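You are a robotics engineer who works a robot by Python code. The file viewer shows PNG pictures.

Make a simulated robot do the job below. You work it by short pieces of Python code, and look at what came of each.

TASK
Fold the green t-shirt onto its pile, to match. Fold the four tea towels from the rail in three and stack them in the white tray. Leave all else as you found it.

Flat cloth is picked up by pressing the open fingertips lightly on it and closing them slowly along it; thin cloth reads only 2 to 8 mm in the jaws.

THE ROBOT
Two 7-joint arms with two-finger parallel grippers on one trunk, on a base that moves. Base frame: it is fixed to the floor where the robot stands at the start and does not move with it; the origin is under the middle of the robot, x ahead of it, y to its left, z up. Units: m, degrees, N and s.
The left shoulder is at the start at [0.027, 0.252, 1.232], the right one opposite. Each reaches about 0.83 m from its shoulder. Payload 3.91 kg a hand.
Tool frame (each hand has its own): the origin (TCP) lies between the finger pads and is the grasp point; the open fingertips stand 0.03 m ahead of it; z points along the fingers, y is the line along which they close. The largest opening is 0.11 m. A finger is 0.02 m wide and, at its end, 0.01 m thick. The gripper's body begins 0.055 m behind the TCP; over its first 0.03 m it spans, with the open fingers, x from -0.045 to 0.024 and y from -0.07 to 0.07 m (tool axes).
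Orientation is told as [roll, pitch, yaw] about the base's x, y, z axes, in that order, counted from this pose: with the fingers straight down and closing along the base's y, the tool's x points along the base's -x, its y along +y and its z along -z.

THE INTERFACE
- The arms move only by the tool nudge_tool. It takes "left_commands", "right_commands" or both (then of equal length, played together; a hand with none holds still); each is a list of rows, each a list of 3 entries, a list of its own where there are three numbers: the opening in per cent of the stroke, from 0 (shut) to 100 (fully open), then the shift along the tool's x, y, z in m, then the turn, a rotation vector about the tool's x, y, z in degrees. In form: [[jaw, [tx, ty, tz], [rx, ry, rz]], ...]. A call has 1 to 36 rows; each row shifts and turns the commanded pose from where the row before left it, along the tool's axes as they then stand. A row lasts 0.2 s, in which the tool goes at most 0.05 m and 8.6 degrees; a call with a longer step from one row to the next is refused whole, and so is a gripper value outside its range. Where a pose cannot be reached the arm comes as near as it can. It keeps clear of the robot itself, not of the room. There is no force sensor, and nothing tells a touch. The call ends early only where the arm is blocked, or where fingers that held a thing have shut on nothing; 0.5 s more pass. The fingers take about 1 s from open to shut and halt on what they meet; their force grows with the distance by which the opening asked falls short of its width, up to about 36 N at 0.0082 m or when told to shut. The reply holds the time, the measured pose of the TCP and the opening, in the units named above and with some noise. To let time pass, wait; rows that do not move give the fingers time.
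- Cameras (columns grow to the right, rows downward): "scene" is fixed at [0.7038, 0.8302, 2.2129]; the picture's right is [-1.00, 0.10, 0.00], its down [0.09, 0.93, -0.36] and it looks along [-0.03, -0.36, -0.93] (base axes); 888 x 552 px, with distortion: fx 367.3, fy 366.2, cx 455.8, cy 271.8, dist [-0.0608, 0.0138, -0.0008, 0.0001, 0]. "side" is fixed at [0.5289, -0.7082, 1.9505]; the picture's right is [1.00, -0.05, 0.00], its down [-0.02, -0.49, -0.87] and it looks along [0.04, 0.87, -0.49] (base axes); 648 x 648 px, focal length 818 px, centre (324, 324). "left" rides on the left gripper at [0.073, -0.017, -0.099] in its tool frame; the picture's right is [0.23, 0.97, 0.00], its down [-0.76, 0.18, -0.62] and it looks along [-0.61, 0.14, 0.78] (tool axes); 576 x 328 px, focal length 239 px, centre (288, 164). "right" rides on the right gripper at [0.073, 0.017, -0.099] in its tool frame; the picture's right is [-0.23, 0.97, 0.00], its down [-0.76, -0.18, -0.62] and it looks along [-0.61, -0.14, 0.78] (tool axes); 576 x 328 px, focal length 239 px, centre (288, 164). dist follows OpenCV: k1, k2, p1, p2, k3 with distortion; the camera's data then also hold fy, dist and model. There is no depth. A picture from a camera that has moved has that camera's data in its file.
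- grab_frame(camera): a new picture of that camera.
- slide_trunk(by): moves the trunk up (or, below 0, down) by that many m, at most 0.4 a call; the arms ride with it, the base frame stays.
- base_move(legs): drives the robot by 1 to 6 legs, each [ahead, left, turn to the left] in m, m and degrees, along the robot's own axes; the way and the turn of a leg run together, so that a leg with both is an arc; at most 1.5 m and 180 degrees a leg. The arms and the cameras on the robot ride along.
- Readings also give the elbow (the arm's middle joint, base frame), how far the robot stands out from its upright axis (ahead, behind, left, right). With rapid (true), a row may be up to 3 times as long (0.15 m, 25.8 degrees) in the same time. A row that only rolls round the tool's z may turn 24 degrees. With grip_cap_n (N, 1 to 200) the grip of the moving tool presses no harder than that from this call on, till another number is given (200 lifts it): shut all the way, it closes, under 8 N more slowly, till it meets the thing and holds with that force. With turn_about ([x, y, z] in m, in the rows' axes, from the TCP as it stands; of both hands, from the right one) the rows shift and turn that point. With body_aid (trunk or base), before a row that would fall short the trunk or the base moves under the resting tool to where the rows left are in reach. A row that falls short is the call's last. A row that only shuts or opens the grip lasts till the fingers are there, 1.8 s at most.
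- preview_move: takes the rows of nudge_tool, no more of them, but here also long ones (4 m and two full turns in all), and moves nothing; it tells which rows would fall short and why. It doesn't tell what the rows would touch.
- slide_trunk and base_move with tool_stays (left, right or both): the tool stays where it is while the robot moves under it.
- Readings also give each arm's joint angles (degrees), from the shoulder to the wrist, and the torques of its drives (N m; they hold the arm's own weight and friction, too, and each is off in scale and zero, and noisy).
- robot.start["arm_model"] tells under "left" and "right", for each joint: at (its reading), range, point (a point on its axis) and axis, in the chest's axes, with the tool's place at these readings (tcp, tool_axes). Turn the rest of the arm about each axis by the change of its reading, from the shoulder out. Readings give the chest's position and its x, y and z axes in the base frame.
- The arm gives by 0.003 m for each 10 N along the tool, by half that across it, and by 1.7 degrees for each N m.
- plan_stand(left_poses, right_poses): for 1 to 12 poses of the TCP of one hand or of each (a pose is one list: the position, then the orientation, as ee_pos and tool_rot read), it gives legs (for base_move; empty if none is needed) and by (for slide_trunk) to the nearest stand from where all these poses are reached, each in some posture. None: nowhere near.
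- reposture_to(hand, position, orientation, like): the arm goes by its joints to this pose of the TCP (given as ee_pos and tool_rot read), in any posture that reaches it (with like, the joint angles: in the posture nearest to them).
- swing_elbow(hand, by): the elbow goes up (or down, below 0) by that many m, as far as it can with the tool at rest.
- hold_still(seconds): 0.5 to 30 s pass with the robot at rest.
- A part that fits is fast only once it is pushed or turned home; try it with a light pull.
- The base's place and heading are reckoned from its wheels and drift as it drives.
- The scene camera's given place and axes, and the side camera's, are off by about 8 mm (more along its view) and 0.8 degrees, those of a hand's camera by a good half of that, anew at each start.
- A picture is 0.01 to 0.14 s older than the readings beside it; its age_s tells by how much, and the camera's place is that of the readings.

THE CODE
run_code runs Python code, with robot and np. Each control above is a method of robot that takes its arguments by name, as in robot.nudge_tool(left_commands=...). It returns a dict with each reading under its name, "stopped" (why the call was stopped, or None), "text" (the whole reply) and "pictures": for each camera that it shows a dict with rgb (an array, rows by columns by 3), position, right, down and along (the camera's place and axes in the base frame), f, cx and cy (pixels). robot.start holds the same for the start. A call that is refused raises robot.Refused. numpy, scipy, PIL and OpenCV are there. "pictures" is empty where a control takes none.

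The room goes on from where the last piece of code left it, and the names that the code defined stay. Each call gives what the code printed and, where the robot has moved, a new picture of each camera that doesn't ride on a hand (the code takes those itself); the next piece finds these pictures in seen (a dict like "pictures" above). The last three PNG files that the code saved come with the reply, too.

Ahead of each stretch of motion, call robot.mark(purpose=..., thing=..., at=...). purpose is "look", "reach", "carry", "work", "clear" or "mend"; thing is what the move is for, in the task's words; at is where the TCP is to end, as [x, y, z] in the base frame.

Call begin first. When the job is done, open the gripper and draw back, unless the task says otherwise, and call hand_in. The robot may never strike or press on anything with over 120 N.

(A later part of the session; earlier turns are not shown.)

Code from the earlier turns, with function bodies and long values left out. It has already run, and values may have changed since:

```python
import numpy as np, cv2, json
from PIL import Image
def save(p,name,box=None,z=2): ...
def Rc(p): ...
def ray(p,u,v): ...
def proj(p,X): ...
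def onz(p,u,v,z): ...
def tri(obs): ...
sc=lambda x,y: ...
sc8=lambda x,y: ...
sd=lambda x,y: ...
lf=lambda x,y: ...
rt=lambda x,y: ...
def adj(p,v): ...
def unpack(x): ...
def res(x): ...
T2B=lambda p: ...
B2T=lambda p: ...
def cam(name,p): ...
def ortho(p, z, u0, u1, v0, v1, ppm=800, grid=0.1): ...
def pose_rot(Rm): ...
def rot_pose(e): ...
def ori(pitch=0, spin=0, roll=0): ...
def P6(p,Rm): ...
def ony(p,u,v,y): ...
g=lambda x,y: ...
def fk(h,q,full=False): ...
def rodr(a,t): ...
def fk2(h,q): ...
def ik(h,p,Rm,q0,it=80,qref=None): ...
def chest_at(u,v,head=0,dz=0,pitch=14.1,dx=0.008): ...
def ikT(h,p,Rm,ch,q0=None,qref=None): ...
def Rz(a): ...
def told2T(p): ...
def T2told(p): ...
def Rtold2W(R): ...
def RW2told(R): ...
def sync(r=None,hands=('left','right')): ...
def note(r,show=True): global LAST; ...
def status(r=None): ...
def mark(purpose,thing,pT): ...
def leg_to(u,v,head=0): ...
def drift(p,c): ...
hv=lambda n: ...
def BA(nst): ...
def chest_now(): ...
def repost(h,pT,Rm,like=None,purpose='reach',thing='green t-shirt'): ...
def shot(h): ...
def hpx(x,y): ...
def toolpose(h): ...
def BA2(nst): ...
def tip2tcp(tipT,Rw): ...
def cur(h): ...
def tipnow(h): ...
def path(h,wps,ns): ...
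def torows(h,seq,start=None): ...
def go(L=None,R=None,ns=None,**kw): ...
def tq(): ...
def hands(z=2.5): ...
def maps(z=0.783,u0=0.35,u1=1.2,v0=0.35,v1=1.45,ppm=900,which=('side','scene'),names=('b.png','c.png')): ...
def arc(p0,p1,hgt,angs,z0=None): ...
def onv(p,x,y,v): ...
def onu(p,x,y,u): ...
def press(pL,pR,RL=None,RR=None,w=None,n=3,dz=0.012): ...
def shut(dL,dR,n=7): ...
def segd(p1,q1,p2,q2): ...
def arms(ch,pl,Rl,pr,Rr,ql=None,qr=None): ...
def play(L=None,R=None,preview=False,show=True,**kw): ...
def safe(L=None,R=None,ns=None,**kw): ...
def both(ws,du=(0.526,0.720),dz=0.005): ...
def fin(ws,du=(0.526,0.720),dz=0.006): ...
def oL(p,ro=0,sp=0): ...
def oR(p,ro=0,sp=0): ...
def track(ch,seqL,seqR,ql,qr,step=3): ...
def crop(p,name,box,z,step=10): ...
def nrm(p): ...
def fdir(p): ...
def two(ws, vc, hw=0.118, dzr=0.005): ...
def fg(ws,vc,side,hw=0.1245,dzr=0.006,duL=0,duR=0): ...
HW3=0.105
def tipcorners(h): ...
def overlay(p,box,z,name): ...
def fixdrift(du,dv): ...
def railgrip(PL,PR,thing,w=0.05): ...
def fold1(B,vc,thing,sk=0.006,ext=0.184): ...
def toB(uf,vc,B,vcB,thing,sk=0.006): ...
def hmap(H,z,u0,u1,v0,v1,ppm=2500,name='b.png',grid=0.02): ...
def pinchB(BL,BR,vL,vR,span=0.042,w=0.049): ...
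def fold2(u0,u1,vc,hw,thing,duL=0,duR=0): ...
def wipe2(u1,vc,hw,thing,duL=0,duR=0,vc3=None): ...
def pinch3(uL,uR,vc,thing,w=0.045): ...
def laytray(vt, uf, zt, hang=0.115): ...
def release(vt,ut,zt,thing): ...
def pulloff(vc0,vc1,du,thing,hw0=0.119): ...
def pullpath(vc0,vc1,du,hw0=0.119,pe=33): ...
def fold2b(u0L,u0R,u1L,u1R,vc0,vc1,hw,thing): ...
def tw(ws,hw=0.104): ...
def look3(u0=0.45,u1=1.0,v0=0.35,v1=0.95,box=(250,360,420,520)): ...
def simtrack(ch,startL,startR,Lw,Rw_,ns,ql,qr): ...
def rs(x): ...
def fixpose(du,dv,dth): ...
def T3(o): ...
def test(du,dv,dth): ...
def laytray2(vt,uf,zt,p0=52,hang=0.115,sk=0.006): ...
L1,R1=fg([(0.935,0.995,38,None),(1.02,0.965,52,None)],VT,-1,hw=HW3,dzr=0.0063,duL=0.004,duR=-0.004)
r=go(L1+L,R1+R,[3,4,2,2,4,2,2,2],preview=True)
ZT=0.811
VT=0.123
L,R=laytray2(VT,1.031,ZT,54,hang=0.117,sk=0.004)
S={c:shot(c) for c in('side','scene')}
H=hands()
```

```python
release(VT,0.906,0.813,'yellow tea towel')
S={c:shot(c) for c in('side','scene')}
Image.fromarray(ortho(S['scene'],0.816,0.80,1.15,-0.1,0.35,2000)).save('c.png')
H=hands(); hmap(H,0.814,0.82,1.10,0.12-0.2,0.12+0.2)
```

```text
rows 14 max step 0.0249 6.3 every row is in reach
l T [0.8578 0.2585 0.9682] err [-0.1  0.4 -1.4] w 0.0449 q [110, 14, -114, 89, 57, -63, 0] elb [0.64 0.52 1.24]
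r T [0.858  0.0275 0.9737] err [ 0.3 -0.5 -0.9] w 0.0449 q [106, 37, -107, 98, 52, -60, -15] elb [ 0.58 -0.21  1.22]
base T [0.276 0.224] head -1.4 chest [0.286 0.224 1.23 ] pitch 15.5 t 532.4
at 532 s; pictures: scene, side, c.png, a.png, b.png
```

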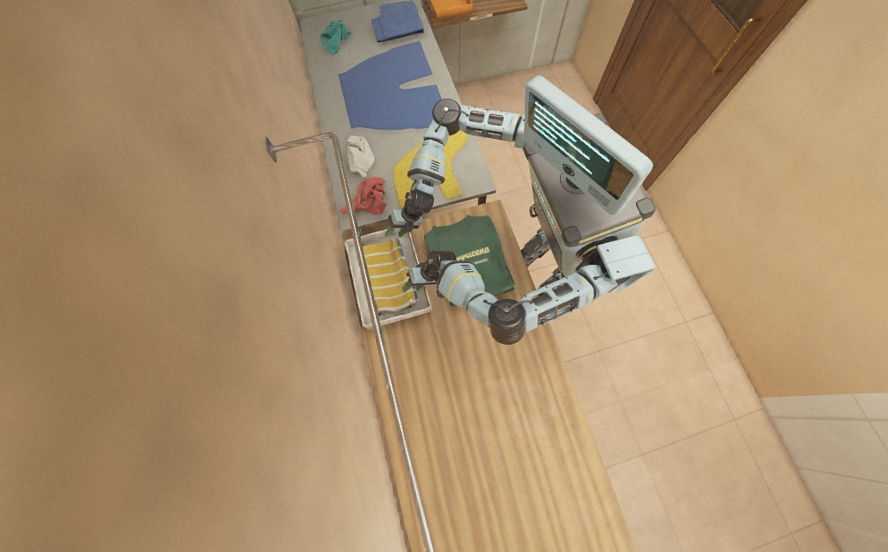

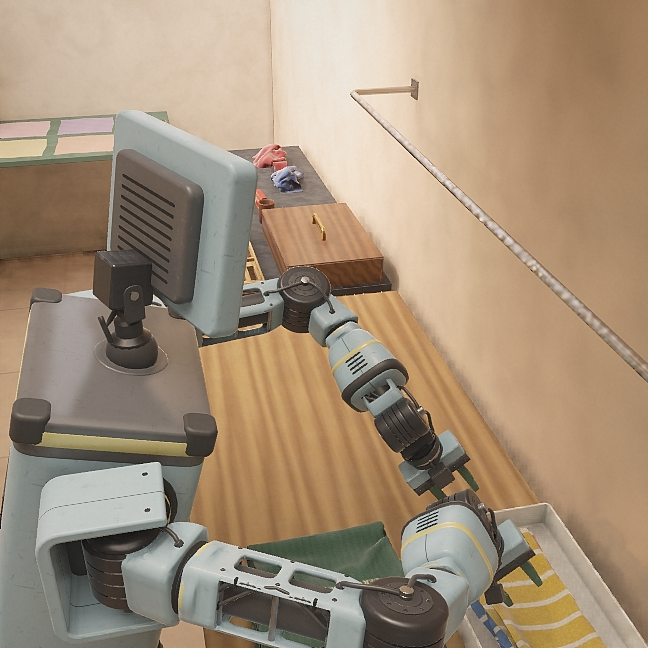

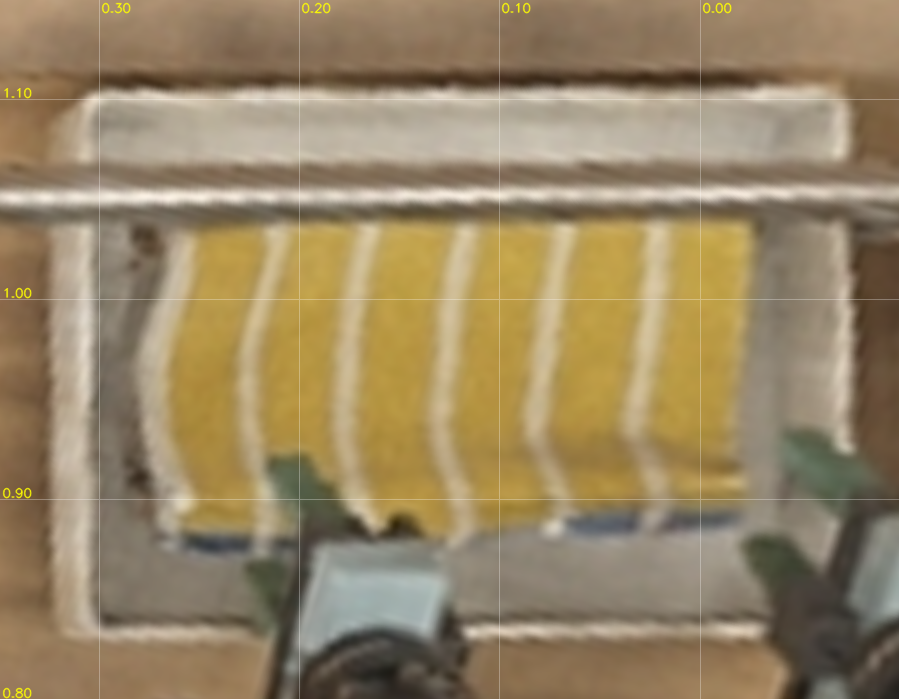

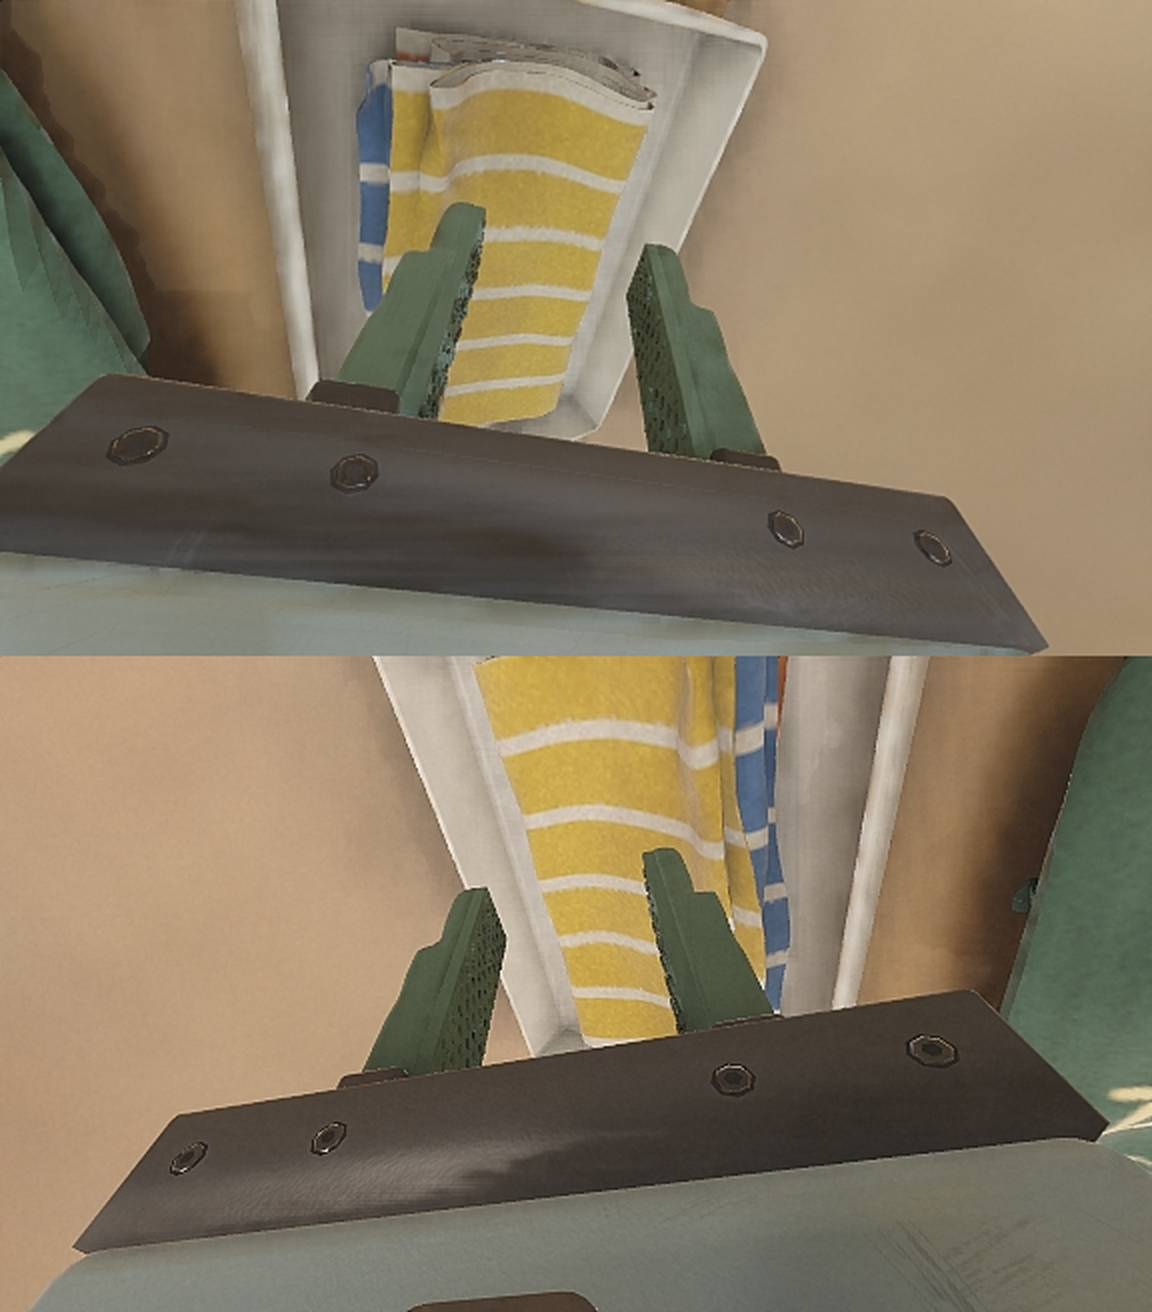

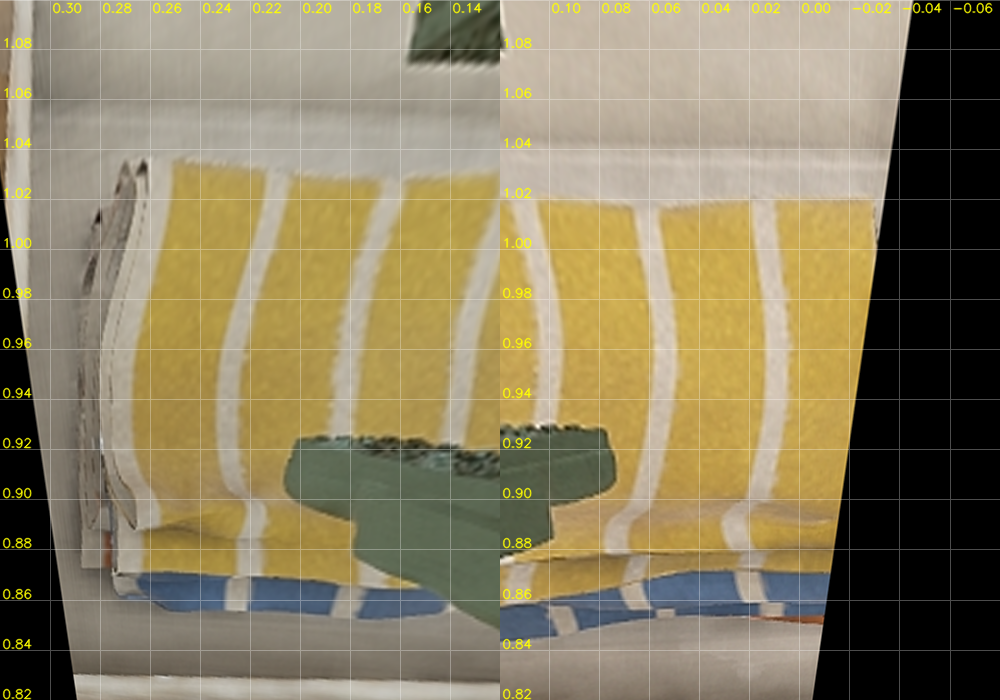

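```python
crop(S['side'],'a.png',(460,560,620,648),7)
crop(H['right'],'b.png',(300,0,420,130),8)
crop(H['left'],'c.png',(170,0,340,110),7)
```

```text
at 532 s; pictures: a.png, b.png, c.png
```

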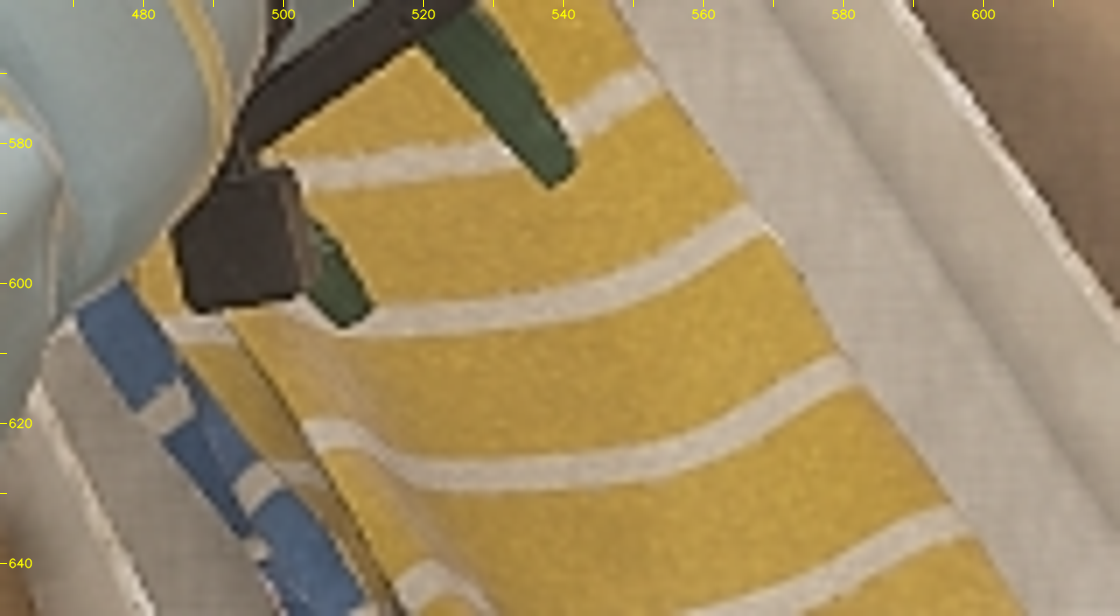

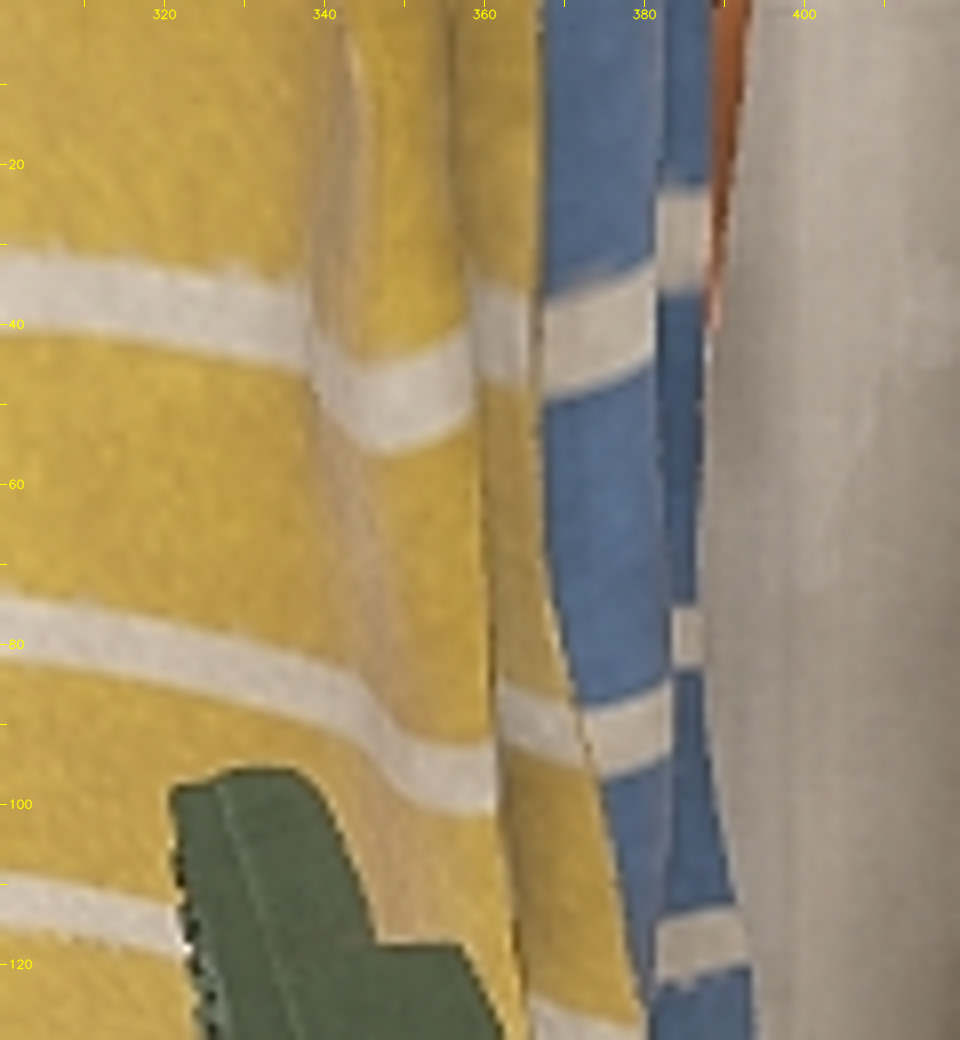

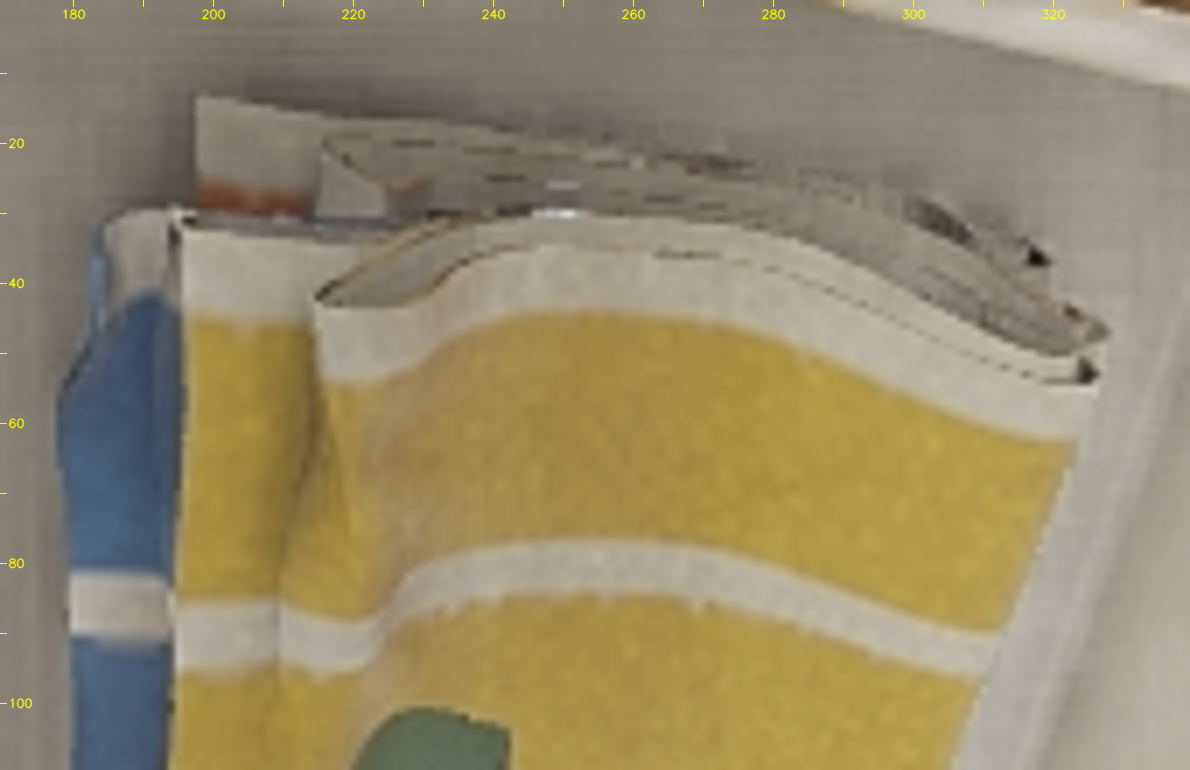

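```python
mark('clear','tea towels',[0.69,0.45,1.11])
L=[([0.71,0.45,1.09],oL(38),0.108)]; R=[([0.71,0.0,1.095],oR(38),0.108)]
safe(L,R,[7])
S={c:shot(c) for c in('side','scene')}
Image.fromarray(ortho(S['scene'],0.825,0.40,1.15,-0.15,0.45,1400)).save('c.png')
H=hands()
```

```text
rows 7 max step 0.0417 0.4 every row is in reach
l T [0.6922 0.4495 1.113 ] err [ 0.8 -0.4 -0.6] w 0.1078 q [136, 59, -114, 142, 62, -76, -2] elb [0.49 0.74 1.31]
r T [6.9160e-01 8.0000e-04 1.1184e+00] err [-0.1  0.8 -0.2] w 0.108 q [124, 57, -101, 139, 63, -80, -5] elb [ 0.49 -0.3   1.29]
base T [0.276 0.224] head -1.4 chest [0.286 0.224 1.23 ] pitch 15.5 t 534.9
at 535 s; pictures: scene, side, c.png, a.png
```

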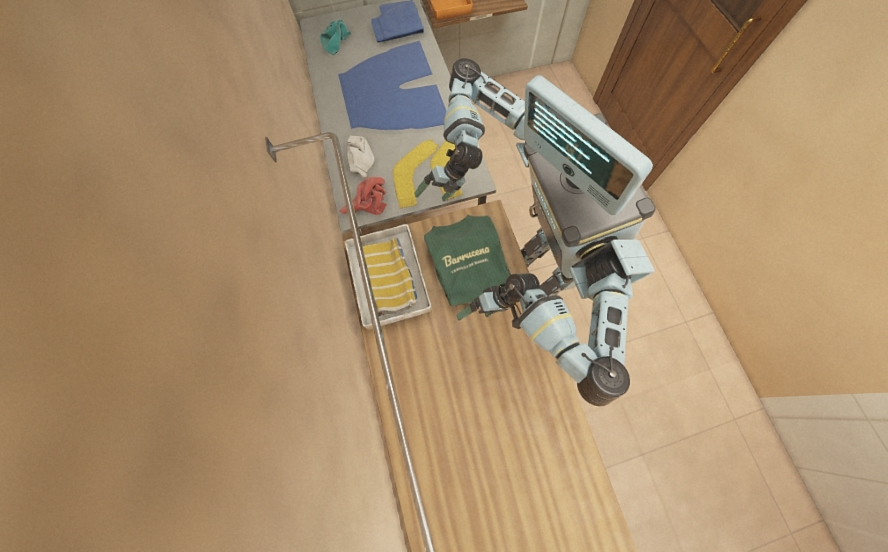

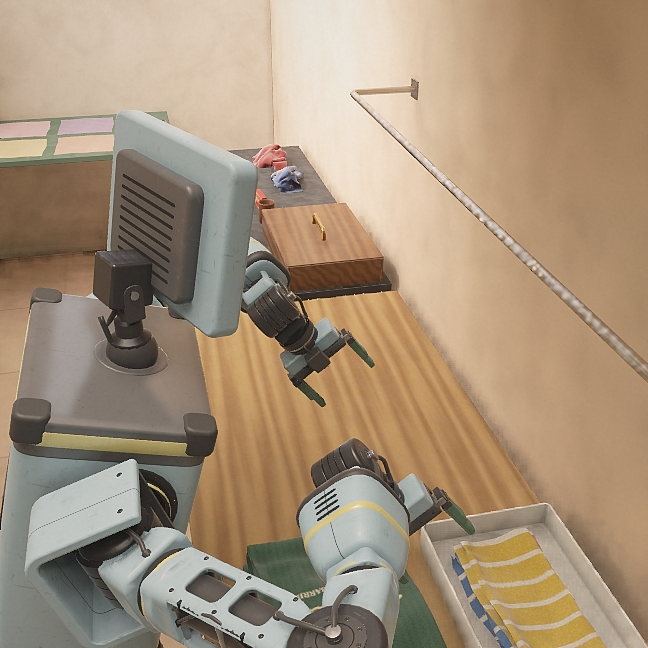

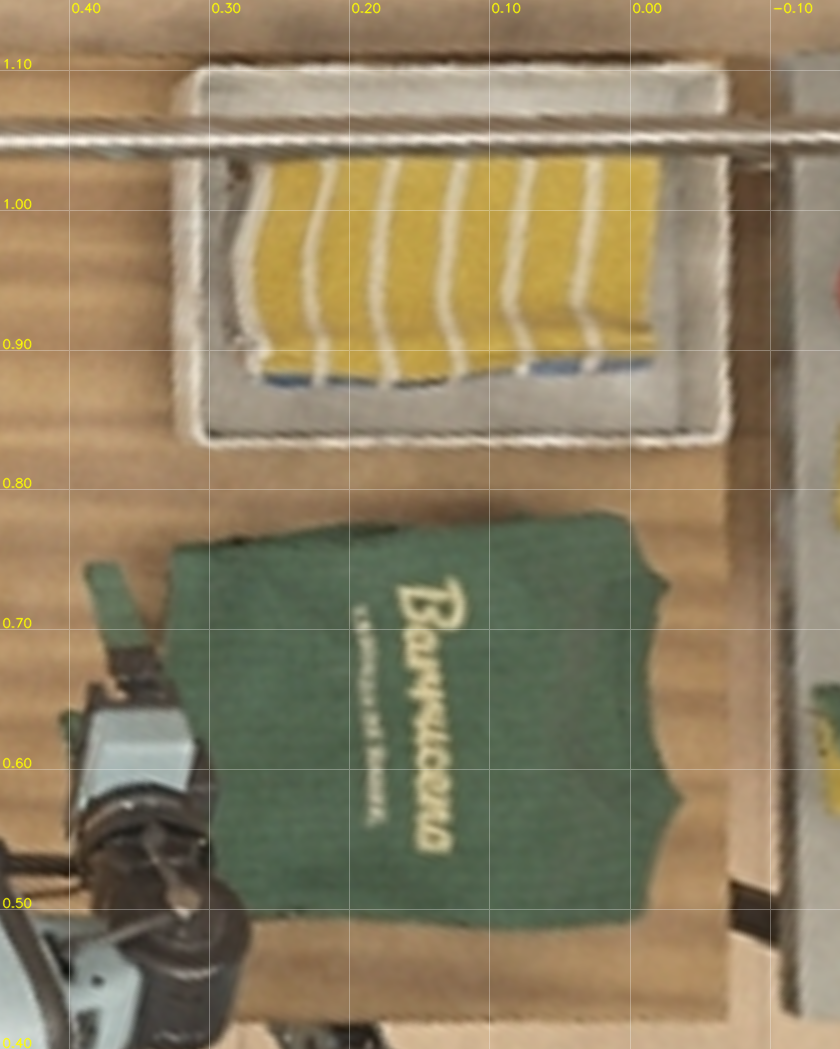

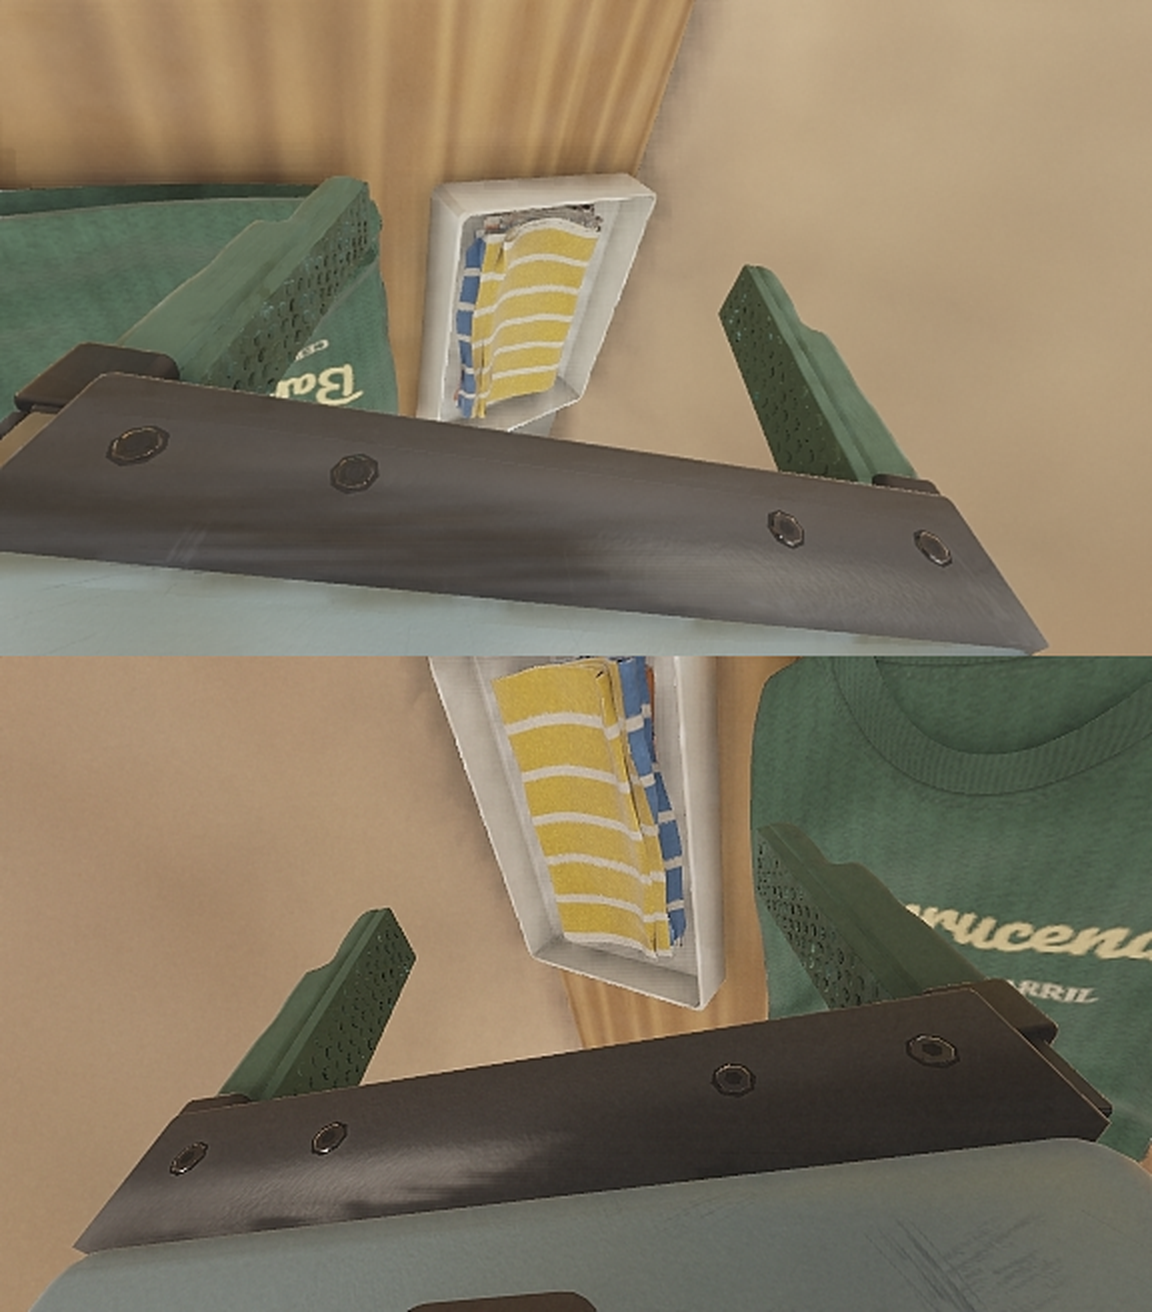

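```python
a0=robot.start['pictures']['scene']['rgb']; a1=S['scene']['rgb']
box=(280,0,560,345)
def cz(a,box,z): return np.array(Image.fromarray(a).crop(box).resize(((box[2]-box[0])*z,(box[3]-box[1])*z),Image.BICUBIC))
Image.fromarray(np.hstack([cz(a0,box,2),cz(a1,box,2)])).save('a.png')
b0=robot.start['pictures']['side']['rgb']; b1=S['side']['rgb']
Image.fromarray(np.hstack([b0,b1])).save('b.png')
```

```text
at 535 s; pictures: a.png, b.png
```

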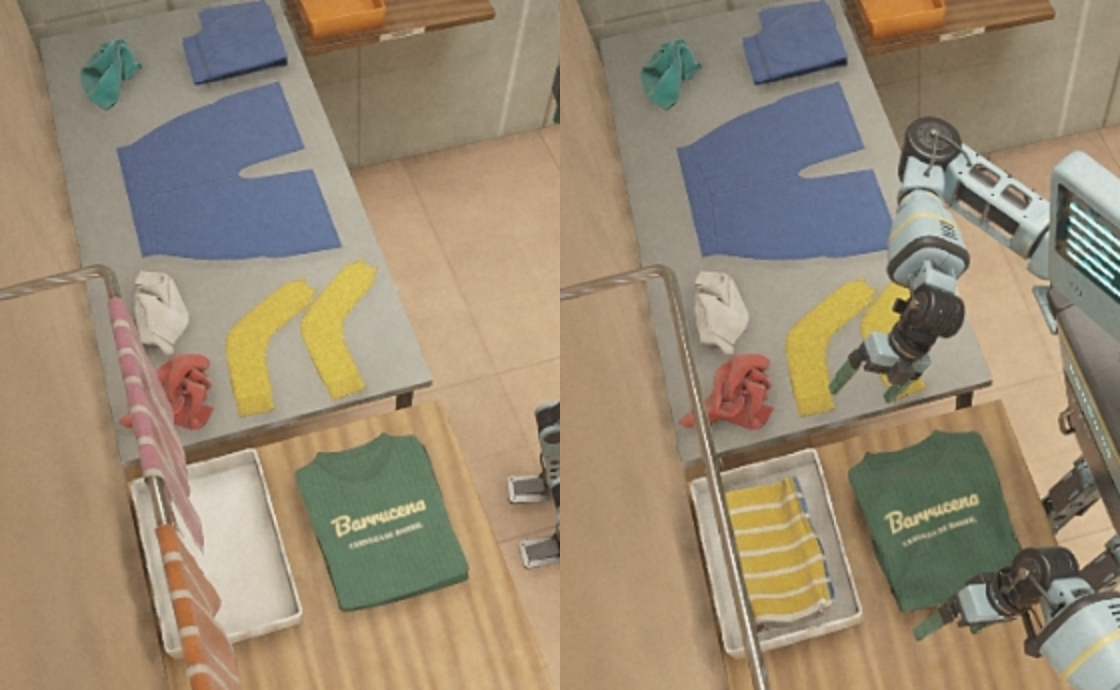

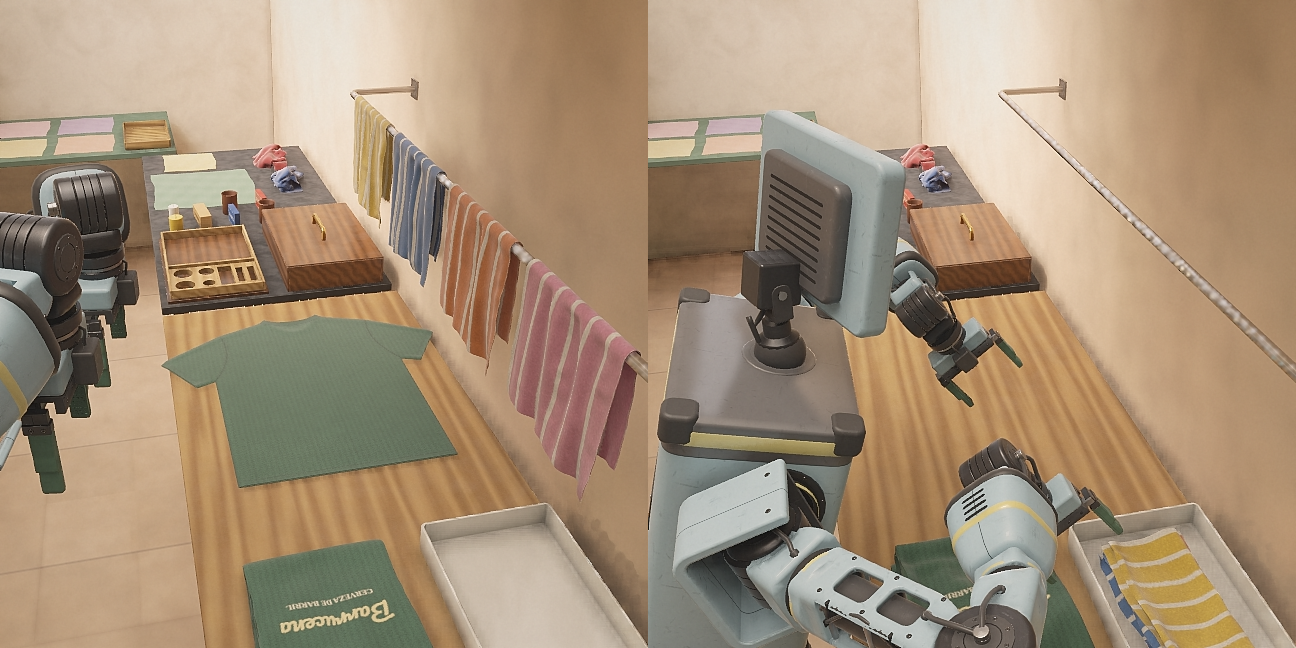

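Request:
hand_in()

```text
Handed in.
```

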